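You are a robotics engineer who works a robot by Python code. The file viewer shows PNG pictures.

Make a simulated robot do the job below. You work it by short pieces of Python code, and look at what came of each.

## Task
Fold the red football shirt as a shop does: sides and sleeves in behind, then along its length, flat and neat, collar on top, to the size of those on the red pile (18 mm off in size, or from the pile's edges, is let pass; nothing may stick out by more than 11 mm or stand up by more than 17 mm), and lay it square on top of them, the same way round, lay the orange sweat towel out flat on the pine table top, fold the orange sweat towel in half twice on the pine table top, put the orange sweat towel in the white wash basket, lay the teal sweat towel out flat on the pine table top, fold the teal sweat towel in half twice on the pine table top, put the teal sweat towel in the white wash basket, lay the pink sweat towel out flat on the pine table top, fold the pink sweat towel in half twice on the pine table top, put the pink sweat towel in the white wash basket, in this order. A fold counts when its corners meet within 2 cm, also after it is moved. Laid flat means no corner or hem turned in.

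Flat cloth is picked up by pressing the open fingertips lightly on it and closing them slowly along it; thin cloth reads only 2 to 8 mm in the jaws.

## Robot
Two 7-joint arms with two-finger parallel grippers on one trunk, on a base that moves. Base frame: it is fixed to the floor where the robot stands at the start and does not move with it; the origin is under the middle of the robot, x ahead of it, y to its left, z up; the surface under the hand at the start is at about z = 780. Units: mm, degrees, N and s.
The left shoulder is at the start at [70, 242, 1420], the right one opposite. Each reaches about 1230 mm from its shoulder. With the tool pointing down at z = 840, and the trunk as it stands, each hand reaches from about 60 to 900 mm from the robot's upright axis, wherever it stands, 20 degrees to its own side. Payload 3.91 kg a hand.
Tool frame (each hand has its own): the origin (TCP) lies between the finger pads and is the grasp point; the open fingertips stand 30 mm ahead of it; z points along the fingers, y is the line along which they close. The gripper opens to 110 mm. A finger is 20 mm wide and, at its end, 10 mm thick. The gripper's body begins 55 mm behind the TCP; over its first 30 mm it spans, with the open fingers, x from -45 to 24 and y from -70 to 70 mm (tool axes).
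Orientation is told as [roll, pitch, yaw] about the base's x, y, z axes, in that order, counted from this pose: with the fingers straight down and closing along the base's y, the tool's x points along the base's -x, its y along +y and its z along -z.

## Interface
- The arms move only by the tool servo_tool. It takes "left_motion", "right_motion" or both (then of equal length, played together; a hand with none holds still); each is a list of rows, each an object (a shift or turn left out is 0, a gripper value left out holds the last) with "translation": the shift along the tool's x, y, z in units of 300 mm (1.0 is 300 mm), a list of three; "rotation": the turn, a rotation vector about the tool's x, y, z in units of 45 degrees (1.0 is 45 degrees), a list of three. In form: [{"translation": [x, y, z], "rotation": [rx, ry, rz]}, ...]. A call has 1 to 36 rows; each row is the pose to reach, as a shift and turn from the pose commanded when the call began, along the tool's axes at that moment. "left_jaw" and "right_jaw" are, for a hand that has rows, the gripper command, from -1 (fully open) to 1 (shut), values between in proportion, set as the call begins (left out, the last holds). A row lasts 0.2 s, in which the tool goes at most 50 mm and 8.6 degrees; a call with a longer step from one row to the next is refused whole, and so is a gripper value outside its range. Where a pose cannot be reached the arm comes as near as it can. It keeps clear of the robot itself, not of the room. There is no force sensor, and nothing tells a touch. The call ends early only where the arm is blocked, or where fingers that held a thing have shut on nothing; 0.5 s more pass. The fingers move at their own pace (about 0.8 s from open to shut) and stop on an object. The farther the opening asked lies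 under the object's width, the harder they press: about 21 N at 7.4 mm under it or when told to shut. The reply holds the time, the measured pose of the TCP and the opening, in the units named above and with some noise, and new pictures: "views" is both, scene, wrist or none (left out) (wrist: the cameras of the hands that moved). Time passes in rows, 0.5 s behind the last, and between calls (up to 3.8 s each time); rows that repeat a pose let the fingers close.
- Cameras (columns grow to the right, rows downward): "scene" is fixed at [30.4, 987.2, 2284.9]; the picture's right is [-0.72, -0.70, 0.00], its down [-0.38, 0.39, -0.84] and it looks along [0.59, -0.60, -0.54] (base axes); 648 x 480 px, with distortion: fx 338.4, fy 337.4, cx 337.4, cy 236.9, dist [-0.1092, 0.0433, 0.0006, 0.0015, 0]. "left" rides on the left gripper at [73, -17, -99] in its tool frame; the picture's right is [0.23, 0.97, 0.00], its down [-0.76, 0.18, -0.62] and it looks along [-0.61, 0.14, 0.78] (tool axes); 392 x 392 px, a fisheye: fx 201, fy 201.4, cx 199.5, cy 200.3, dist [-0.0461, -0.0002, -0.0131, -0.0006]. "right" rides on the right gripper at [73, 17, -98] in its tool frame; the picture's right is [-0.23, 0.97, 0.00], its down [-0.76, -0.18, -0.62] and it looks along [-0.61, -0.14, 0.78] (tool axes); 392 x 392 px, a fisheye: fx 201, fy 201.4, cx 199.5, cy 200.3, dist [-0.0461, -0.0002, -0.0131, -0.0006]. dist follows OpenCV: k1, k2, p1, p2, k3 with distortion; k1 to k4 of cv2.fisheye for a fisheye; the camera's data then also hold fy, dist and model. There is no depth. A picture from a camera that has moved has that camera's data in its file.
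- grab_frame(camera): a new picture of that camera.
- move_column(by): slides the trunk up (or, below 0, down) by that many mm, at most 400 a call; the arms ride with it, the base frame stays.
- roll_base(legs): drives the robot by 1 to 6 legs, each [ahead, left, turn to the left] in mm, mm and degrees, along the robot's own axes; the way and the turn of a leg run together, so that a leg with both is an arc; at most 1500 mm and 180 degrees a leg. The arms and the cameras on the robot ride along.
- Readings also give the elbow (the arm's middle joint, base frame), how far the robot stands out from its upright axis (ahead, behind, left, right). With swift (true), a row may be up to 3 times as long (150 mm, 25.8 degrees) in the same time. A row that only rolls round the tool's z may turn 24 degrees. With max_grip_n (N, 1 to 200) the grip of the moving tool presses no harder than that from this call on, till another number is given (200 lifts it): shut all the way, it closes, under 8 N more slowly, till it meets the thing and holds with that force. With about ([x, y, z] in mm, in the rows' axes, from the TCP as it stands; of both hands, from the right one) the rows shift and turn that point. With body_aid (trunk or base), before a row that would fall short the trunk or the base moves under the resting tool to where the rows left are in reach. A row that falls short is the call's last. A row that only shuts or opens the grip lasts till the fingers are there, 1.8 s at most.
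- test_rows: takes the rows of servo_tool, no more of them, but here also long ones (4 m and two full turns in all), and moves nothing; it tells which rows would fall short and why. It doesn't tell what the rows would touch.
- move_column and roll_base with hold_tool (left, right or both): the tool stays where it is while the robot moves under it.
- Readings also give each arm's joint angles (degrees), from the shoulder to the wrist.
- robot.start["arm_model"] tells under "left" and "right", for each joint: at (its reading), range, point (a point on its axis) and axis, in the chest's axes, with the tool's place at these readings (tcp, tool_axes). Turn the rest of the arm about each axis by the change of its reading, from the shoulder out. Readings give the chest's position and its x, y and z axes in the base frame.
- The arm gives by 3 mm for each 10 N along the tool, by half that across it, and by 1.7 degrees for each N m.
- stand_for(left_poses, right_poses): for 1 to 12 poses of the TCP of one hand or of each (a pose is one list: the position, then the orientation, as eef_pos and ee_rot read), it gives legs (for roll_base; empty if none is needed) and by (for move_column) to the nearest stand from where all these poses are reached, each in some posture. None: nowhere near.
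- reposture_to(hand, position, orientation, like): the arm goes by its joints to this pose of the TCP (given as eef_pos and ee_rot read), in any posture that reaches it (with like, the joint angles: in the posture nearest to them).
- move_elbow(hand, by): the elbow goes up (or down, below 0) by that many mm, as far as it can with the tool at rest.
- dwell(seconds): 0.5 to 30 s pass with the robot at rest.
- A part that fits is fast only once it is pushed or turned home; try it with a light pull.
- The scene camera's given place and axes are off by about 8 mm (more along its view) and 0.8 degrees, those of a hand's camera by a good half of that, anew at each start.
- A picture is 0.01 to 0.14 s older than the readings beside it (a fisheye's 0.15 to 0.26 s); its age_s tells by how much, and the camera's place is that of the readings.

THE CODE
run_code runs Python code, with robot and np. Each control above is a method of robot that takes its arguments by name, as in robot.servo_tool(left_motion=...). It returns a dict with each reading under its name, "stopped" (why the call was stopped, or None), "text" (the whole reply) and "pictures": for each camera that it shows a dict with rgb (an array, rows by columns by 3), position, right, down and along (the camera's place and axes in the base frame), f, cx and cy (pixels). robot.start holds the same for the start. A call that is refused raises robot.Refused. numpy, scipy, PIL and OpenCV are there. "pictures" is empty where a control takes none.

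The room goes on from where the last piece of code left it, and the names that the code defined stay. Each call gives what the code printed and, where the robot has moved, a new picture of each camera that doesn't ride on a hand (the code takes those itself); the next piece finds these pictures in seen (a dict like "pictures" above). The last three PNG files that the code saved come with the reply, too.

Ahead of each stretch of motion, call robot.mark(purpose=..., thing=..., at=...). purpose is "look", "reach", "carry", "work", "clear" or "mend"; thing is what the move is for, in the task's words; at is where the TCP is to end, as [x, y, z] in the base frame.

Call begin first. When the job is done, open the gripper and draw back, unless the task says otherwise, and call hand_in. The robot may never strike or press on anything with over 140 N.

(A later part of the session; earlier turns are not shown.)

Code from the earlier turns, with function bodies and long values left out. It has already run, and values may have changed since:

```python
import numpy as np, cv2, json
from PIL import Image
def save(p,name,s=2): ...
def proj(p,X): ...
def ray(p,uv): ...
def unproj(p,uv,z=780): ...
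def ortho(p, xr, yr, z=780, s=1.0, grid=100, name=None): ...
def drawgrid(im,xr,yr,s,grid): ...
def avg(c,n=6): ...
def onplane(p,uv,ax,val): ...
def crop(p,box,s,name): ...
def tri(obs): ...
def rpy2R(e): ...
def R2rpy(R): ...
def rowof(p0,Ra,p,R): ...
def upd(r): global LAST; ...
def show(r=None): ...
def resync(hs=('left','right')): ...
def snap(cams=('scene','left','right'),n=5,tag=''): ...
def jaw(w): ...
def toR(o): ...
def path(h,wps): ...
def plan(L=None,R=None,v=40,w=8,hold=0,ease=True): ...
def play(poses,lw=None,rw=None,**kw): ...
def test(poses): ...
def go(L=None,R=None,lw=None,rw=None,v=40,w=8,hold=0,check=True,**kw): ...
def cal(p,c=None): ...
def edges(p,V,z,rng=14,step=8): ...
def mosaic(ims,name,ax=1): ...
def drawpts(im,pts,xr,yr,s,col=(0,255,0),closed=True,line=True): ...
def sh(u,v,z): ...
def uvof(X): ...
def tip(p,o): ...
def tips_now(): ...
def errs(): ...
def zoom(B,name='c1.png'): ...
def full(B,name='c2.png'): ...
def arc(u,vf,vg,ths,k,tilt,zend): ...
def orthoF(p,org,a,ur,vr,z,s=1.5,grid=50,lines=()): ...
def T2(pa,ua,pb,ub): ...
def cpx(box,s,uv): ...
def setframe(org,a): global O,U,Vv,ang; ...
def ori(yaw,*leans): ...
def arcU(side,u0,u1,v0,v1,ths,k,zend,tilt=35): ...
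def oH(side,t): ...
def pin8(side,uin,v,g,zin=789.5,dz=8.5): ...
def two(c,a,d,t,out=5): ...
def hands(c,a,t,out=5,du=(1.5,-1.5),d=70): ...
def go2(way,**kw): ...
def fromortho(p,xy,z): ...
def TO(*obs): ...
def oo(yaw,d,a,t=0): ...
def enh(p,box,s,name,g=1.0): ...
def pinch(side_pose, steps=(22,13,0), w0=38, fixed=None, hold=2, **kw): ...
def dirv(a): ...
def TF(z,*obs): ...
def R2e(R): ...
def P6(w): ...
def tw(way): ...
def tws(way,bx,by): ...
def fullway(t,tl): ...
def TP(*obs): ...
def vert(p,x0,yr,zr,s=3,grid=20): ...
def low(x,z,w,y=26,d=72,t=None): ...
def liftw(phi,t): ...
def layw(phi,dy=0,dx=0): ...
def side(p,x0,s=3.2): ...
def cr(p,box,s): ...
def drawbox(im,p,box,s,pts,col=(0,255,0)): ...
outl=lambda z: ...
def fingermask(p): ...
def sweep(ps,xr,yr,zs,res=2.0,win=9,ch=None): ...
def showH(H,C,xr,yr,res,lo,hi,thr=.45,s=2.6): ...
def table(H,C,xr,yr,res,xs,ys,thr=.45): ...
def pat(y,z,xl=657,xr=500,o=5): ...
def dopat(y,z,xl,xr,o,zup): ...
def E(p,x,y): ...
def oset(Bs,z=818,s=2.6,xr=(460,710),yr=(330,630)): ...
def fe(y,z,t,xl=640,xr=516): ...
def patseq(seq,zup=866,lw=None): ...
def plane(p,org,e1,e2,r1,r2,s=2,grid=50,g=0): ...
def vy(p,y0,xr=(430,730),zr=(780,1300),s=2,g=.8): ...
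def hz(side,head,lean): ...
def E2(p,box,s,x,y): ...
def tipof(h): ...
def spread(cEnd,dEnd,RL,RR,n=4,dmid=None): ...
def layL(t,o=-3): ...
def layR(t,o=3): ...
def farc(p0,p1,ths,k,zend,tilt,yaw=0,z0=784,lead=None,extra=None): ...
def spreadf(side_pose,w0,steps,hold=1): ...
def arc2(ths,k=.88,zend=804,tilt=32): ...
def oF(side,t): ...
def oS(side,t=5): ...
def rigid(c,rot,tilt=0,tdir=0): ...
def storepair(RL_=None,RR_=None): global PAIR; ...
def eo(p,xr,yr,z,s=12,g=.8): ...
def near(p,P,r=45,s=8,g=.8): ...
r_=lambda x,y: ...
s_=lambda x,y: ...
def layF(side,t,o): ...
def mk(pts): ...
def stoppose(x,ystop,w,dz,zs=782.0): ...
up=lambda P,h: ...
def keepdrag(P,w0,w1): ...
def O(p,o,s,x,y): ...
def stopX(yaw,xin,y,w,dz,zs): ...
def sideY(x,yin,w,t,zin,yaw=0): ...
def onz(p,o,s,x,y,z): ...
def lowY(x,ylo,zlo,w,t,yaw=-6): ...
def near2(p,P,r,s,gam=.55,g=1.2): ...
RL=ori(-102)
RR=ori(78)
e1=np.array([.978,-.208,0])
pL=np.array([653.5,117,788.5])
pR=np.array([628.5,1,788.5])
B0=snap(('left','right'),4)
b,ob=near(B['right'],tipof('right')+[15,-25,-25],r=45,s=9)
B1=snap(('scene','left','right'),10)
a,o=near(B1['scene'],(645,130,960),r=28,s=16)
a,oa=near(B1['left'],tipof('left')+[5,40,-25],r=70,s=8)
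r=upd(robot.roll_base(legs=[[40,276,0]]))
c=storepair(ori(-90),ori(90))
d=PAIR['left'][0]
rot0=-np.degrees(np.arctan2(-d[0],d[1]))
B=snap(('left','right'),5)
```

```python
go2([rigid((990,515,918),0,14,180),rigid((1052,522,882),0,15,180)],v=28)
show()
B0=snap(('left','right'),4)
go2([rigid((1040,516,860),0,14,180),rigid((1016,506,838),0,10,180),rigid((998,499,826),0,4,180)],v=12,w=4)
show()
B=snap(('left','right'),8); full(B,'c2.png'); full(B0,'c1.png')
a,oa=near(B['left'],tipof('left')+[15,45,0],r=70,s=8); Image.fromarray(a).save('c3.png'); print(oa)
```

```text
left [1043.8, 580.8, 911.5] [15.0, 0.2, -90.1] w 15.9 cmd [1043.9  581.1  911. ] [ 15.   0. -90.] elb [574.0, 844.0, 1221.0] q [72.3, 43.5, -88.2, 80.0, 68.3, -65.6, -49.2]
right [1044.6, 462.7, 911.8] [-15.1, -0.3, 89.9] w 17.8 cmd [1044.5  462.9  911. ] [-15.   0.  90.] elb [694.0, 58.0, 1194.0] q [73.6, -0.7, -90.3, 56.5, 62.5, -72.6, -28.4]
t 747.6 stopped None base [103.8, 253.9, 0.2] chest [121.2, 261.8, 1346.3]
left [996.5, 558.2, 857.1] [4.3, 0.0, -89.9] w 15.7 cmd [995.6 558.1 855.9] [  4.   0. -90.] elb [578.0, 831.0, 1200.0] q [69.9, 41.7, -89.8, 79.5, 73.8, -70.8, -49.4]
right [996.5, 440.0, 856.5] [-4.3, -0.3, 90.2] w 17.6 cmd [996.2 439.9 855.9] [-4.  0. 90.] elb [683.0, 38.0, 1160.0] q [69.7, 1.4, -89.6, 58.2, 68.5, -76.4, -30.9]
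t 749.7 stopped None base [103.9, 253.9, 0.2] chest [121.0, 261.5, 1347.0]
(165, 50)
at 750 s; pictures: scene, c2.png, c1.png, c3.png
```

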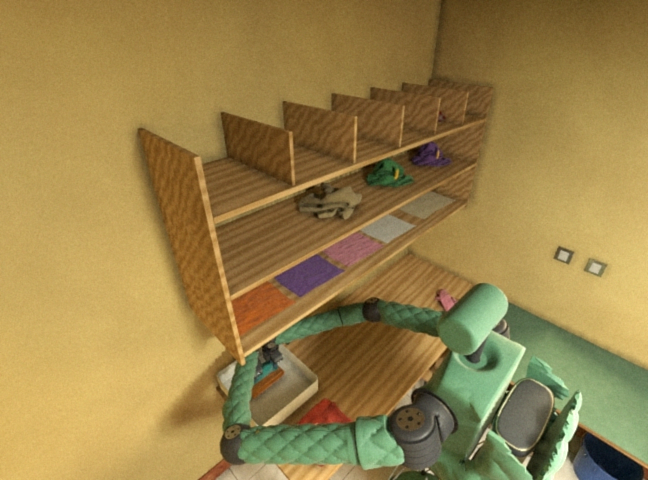

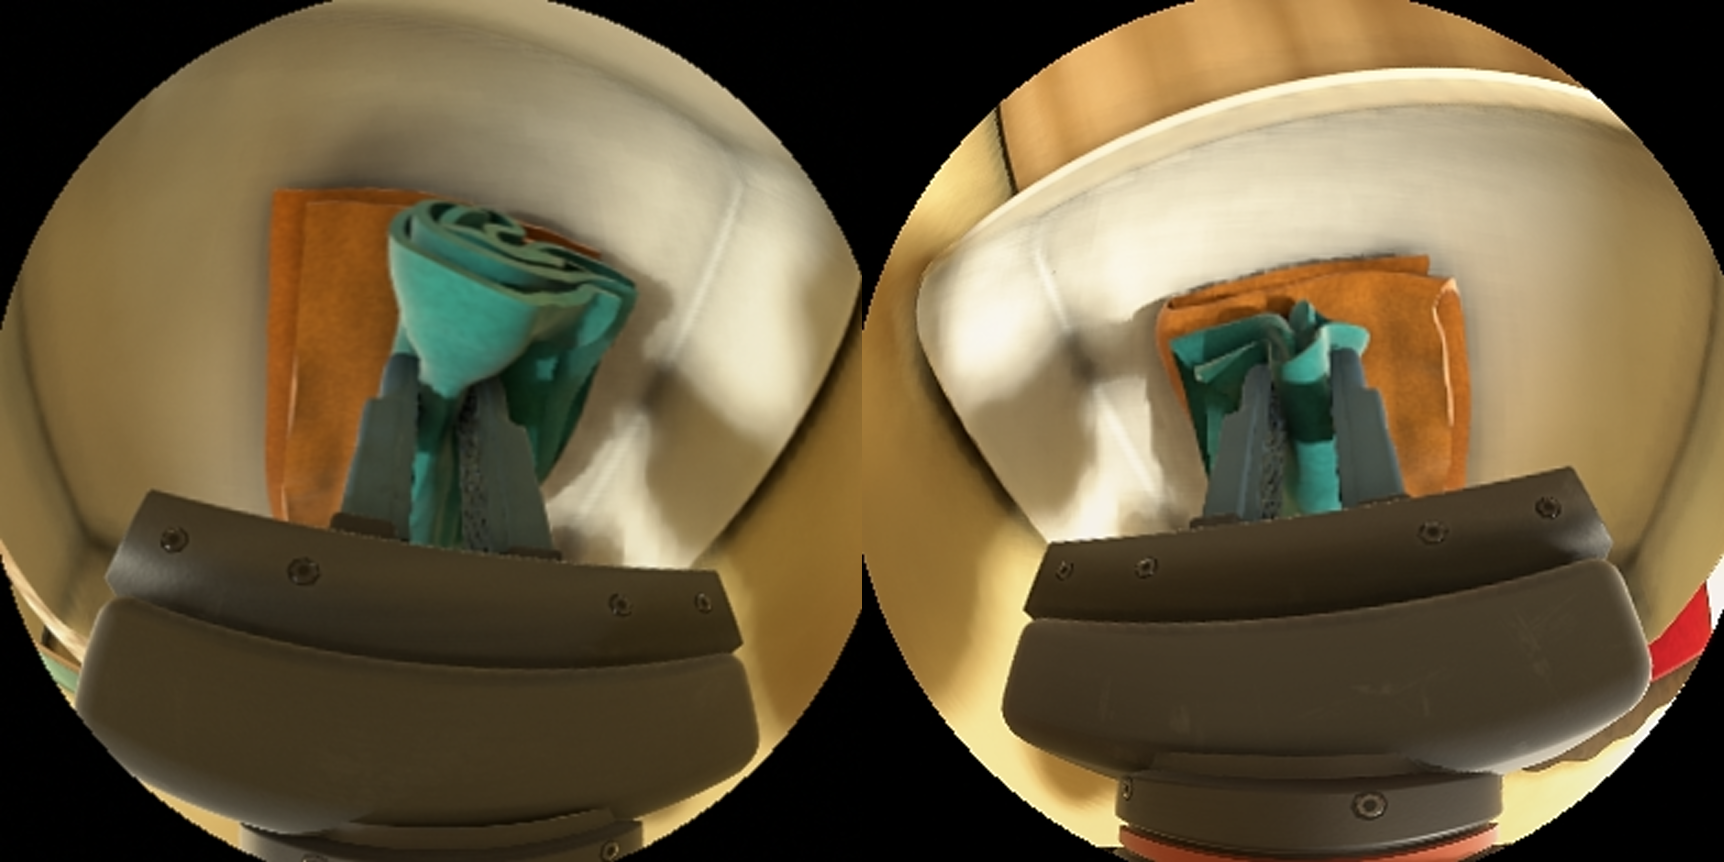

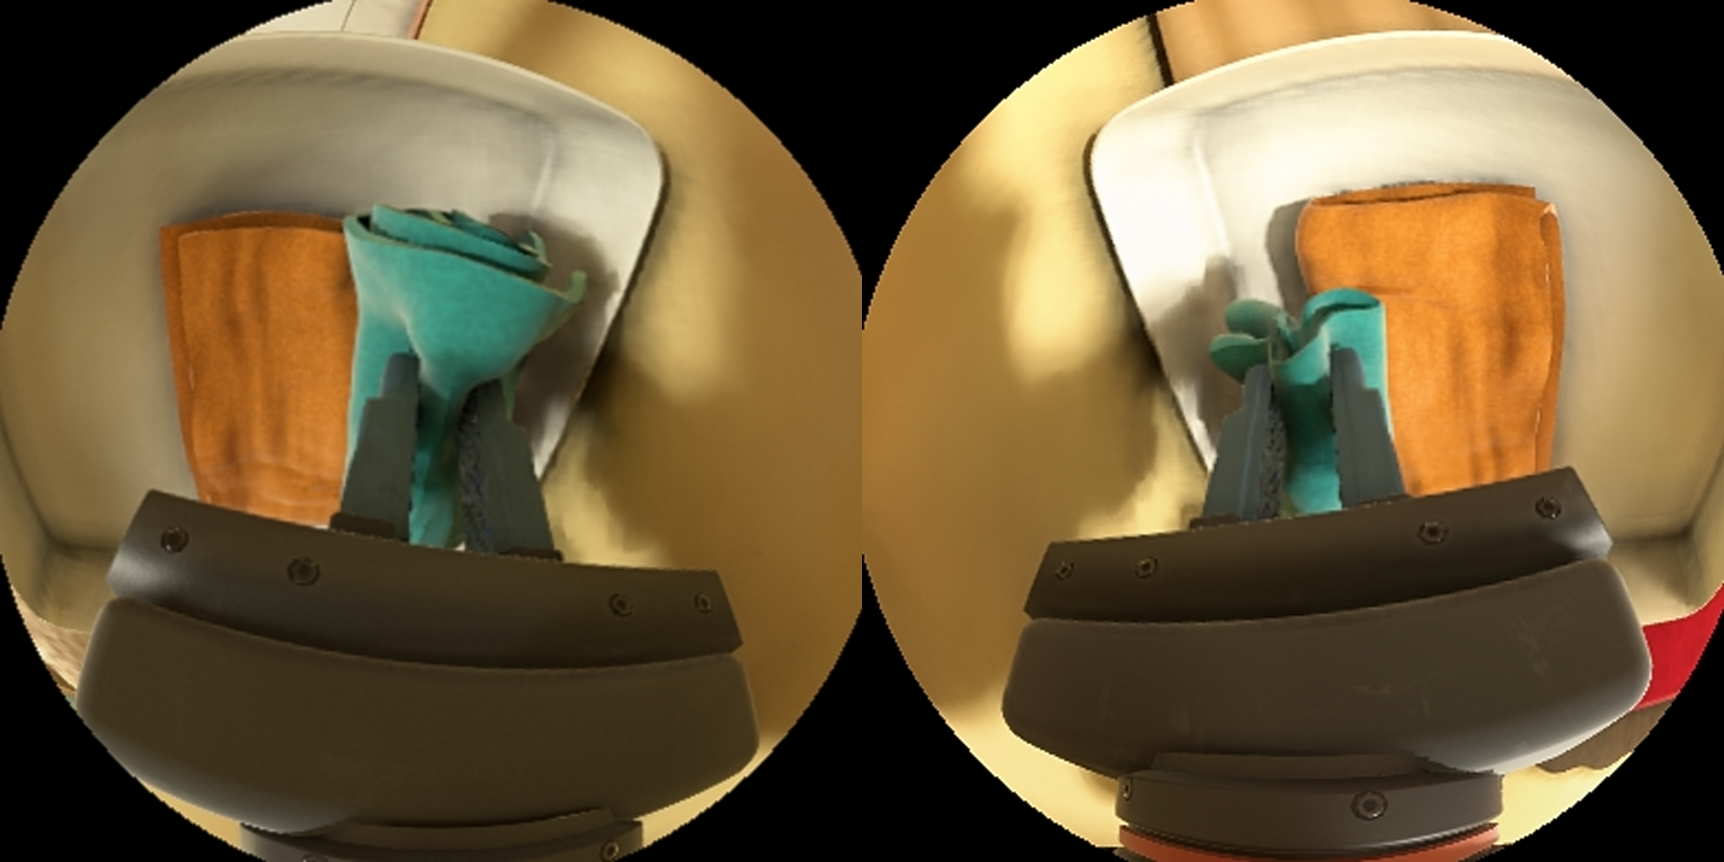

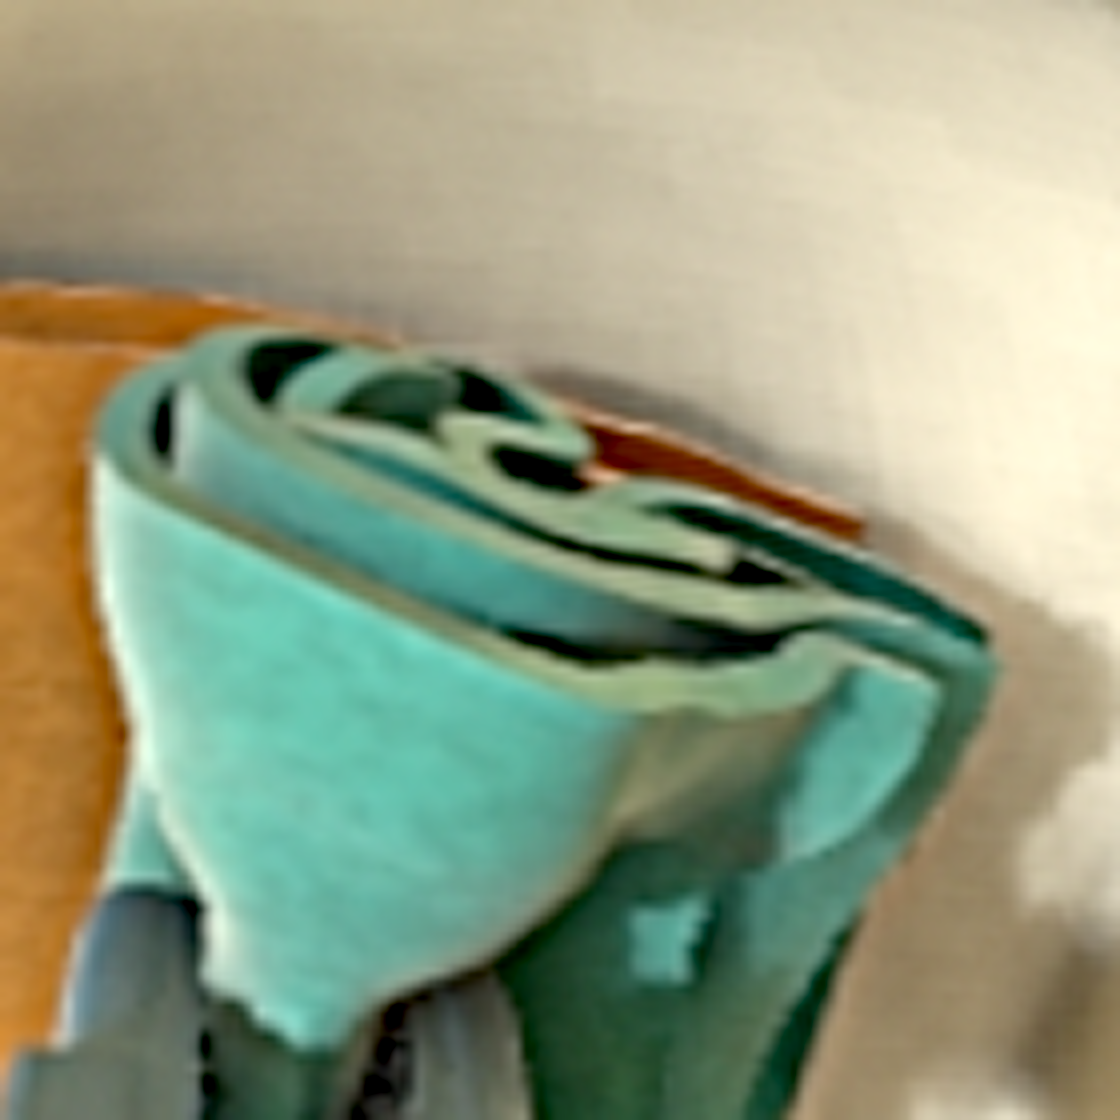

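```python
B=snap(('left','right'),16)
a,oa=near2(B['left'],(1040,606,818),26,20,.8); Image.fromarray(a).save('c1.png'); print(oa)
mosaic([eo(B['left'],(920,1090),(530,640),820,s=6),eo(B['right'],(920,1090),(390,480),820,s=6)],'c3.png')
```

```text
(242, 97)
at 754 s; pictures: c1.png, c3.png
```

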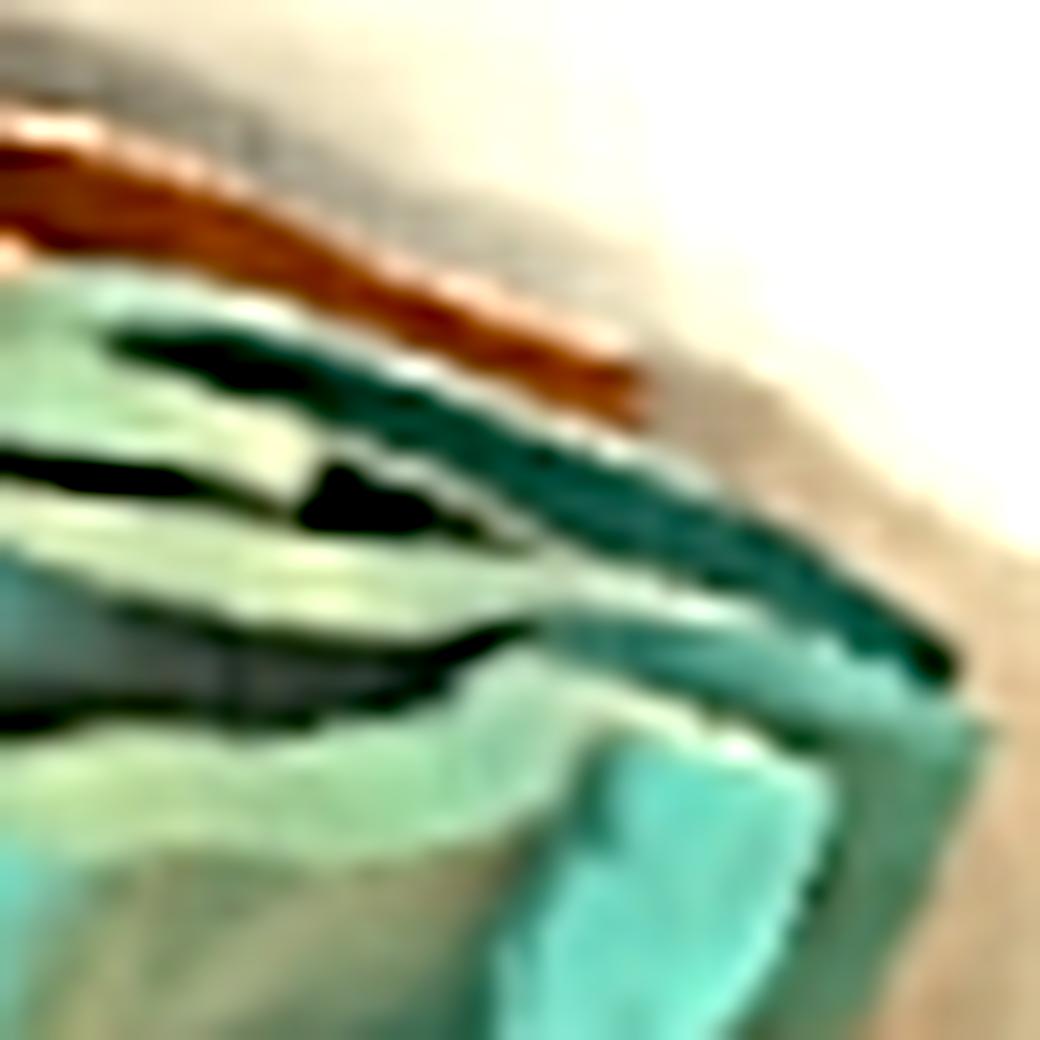

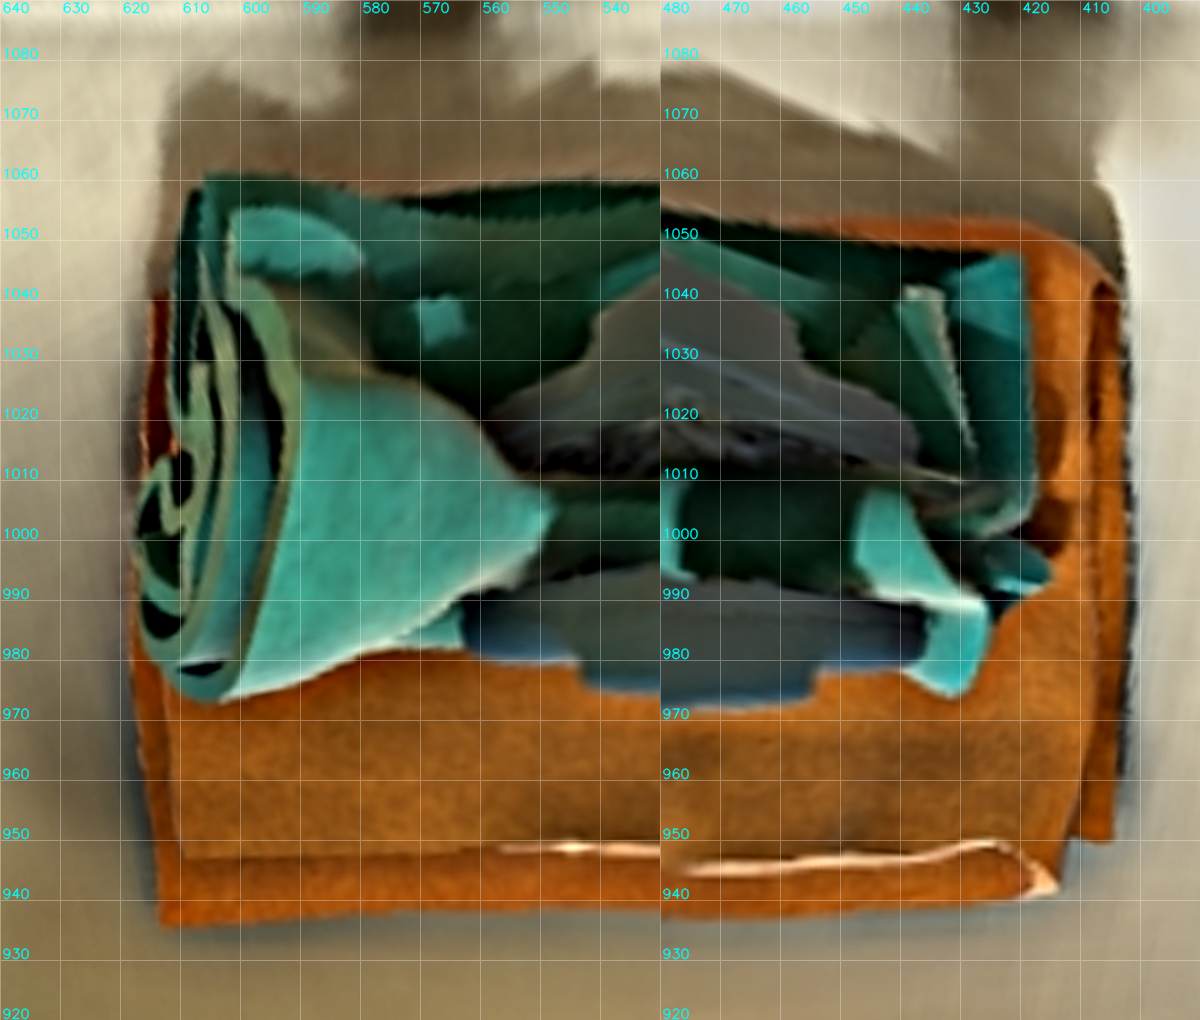

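```python
go2([rigid((997,499,840),0,4,0),rigid((996,499,853),0,13,0)],v=10,w=4,hold=1)
show()
B=snap(('left','right'),8); full(B,'c2.png')
mosaic([eo(B['left'],(920,1090),(530,640),820,s=6),eo(B['right'],(920,1090),(390,480),820,s=6)],'c3.png')
```

```text
left [1003.1, 557.9, 883.0] [-13.1, 0.0, -90.1] w 15.1 cmd [1002.4  558.1  882.2] [-13.   0. -90.] elb [612.0, 791.0, 1210.0] q [72.5, 36.5, -89.6, 69.0, 86.9, -86.2, -57.4]
right [1003.0, 439.6, 882.5] [13.0, -0.1, 90.2] w 17.3 cmd [1003.1  439.9  882.2] [13.  0. 90.] elb [682.0, 90.0, 1170.0] q [70.3, -4.1, -84.0, 44.1, 80.3, -89.0, -42.4]
t 759.9 stopped None base [103.8, 253.9, 0.2] chest [121.7, 261.6, 1346.4]
at 760 s; pictures: scene, c2.png, c3.png
```

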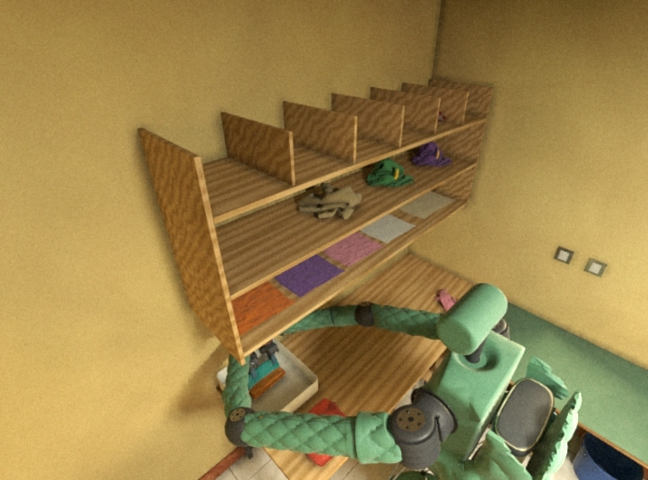

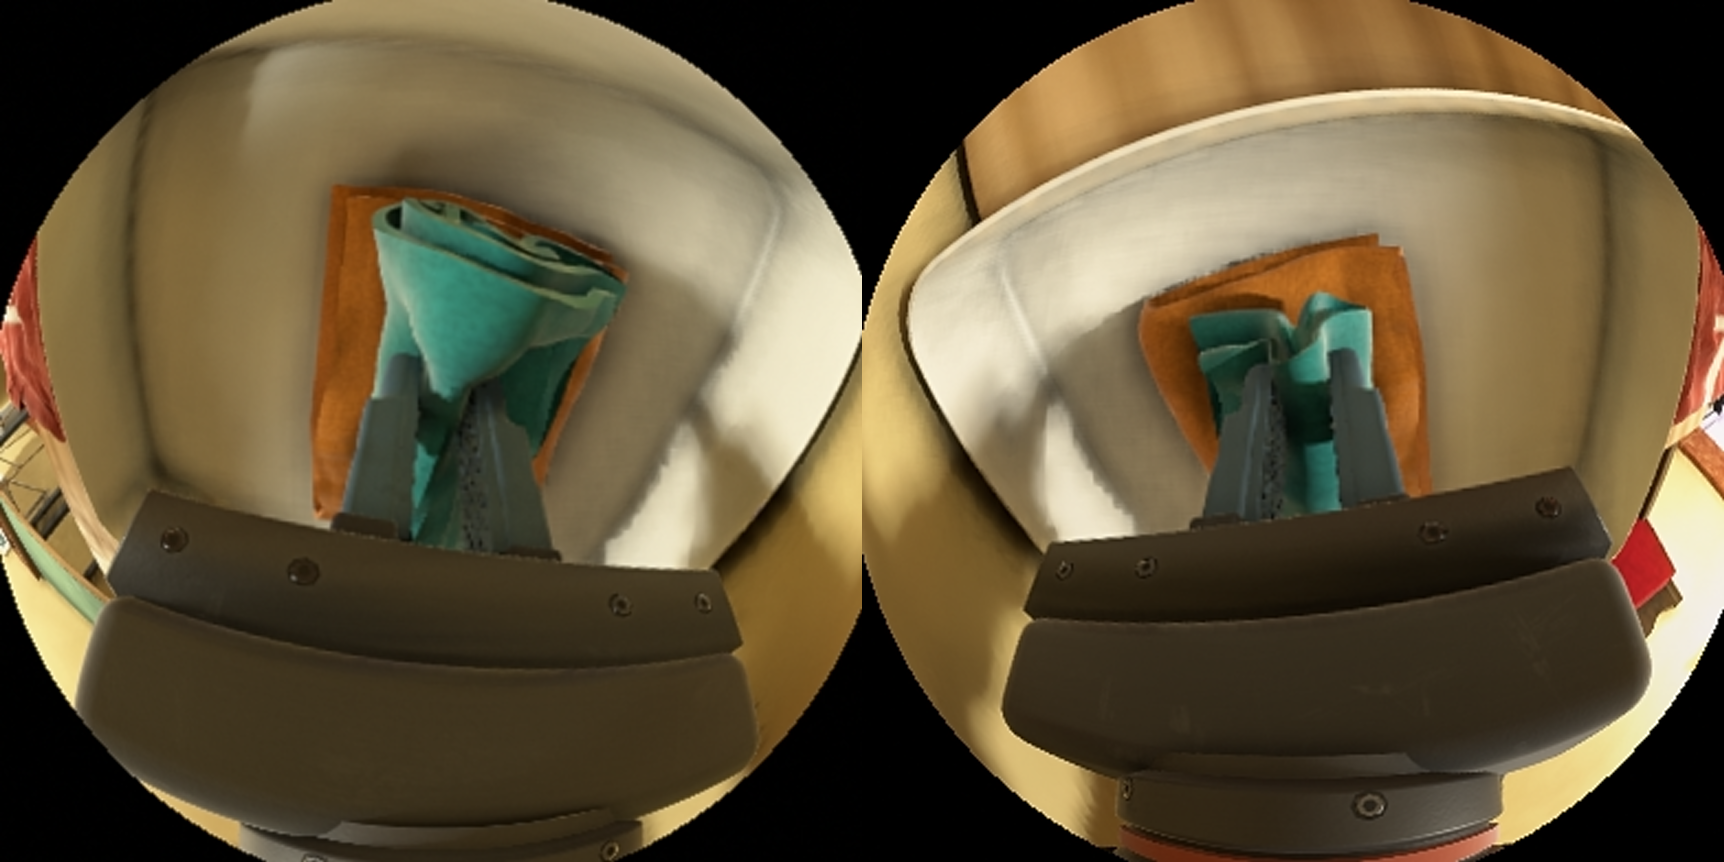

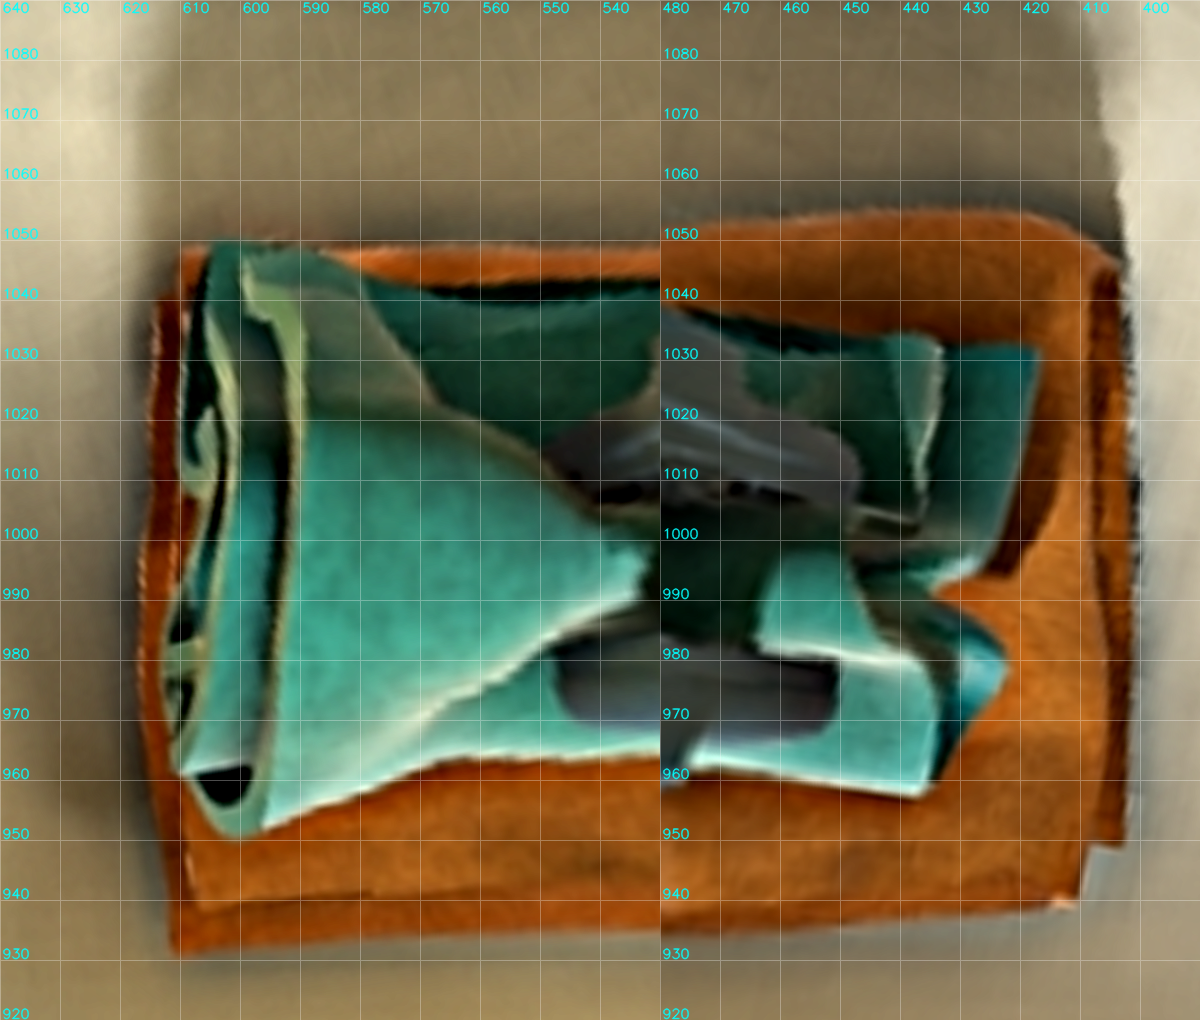

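```python
go2([rigid((1001,499,840),0,16,0),rigid((1005,499,826),0,14,0)],v=8,w=4,hold=1)
show()
B=snap(('left','right'),8); full(B,'c2.png')
mosaic([eo(B['left'],(920,1090),(530,640),820,s=6),eo(B['right'],(920,1090),(390,480),820,s=6)],'c3.png')
```

```text
left [1012.7, 557.6, 856.5] [-14.3, 0.1, -90.1] w 15.1 cmd [1012.   558.1  855.1] [-14.   0. -90.] elb [620.0, 771.0, 1195.0] q [71.1, 34.0, -89.4, 63.9, 86.9, -86.1, -60.0]
right [1012.1, 440.0, 856.2] [14.3, 0.1, 90.0] w 17.3 cmd [1012.6  439.9  855.1] [14.  0. 90.] elb [674.0, 122.0, 1163.0] q [69.3, -7.5, -83.7, 35.9, 80.1, -88.4, -46.8]
t 761.1 stopped None base [103.8, 253.9, 0.2] chest [121.0, 261.6, 1346.5]
at 761 s; pictures: scene, c2.png, c3.png
```

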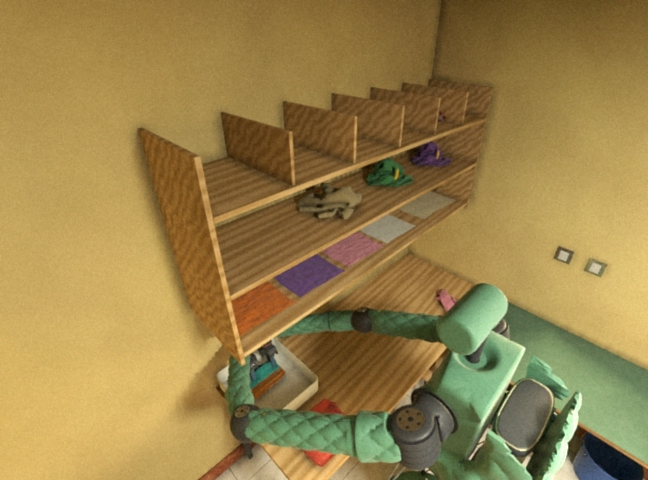

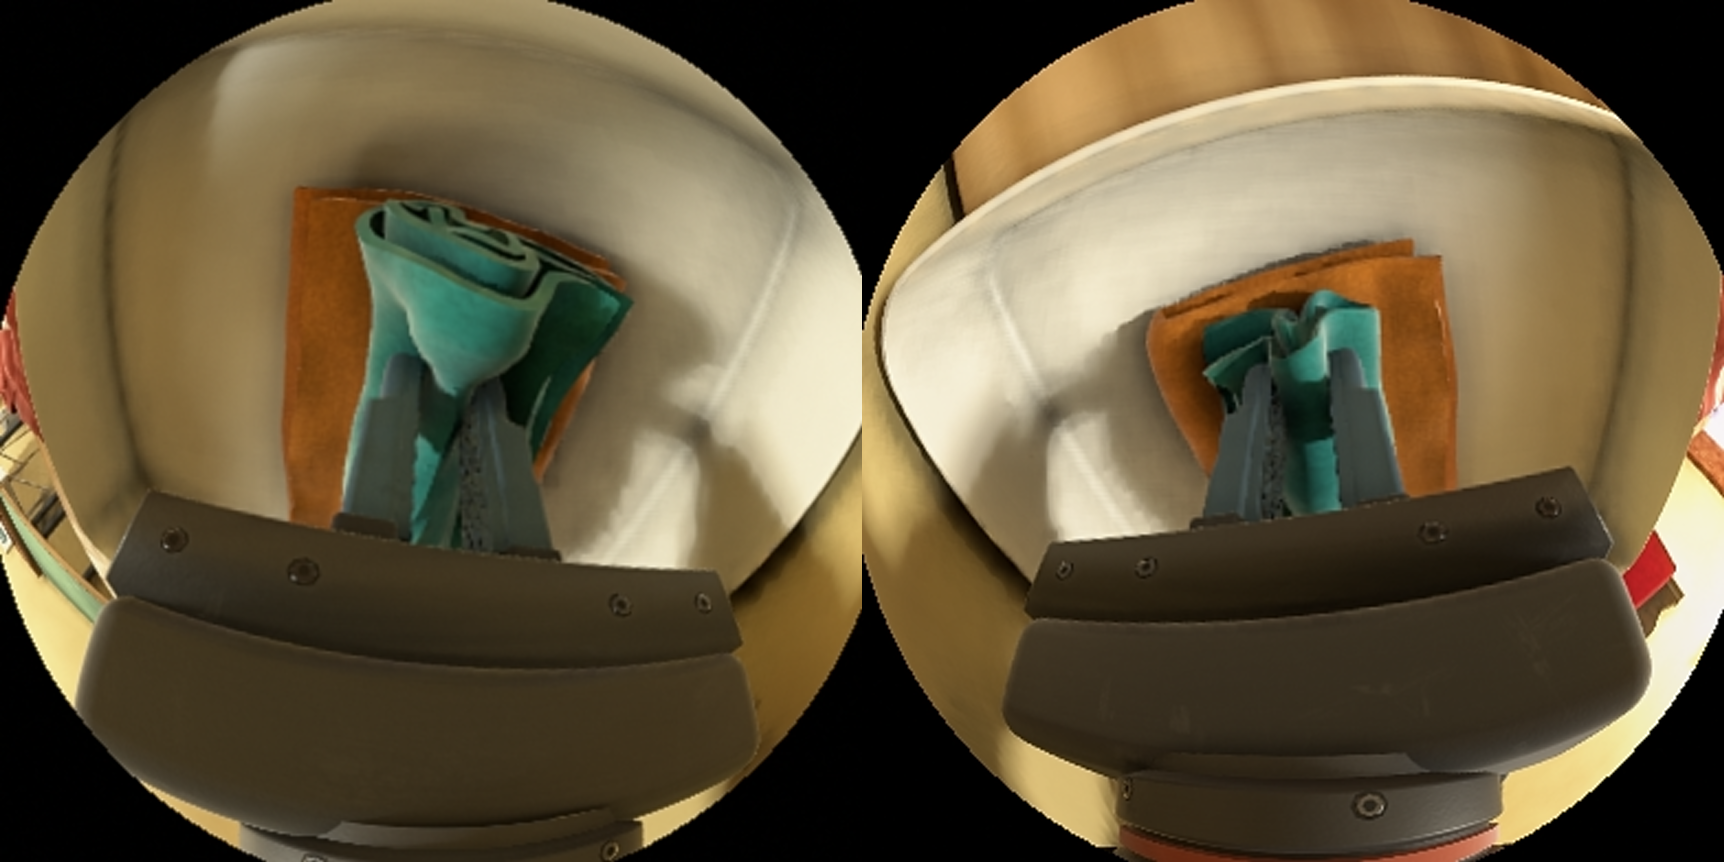

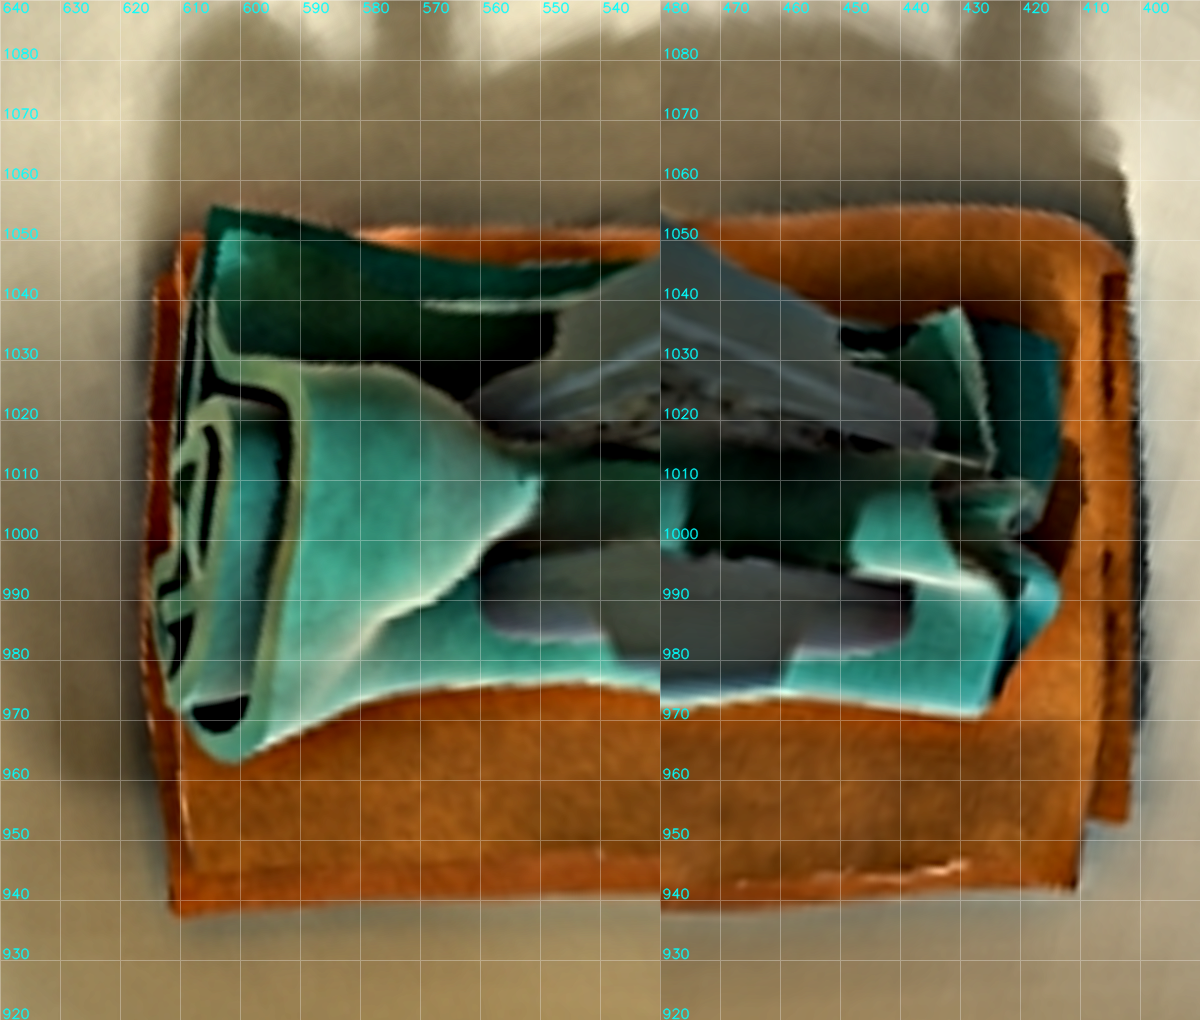

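```python
def farX(yaw,xin,y,w,t,zin):
    """+x finger's inner edge at (xin,y,zin); wrist leans t toward +x"""
    R=ori(yaw,(0,t)); ax=R[:,1]*np.sign(R[0,1])
    return tip(np.array([xin,y,zin])-ax*w/2,R)
yl,yr=558,440
robot.mark(purpose='clear',thing='teal sweat towel in the white wash basket',at=[975,575,905])
go(L=[farX(-90,1004,yl,15,12,823)],R=[farX(90,1002,yr,17,12,823)],v=8)
for wv,t in [(32,11),(50,9),(72,8)]:
    go(L=[farX(-90,1002,yl,wv,t,822)],R=[farX(90,1000,yr,wv,t,822)],lw=wv,rw=wv,hold=1,check=False)
B0=snap(('left','right'),4)
go(L=[farX(-90,1000,yl,72,6,845),tip((975,578,885),ori(-90))],R=[farX(90,998,yr,72,6,845),tip((975,432,885),ori(90))],v=16)
show()
B=snap(('left','right'),8); full(B,'c2.png'); full(B0,'c1.png')
mosaic([eo(B['left'],(900,1090),(520,640),822,s=6),eo(B['right'],(900,1090),(390,500),822,s=6)],'c3.png')
```

```text
left [974.8, 577.9, 916.1] [0.2, 0.0, -90.0] w 72.1 cmd [975. 578. 915.] [  0.   0. -90.] elb [565.0, 858.0, 1230.0] q [73.3, 45.4, -89.3, 84.2, 78.6, -77.3, -49.9]
right [975.0, 431.7, 915.8] [0.1, -0.3, 90.1] w 72.6 cmd [975. 432. 915.] [ 0.  0. 90.] elb [693.0, 11.0, 1185.0] q [72.5, 4.3, -87.8, 64.8, 73.5, -82.7, -28.9]
t 767.3 stopped None base [103.8, 253.9, 0.2] chest [120.8, 261.5, 1345.9]
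at 767 s; pictures: scene, c2.png, c1.png, c3.png
```

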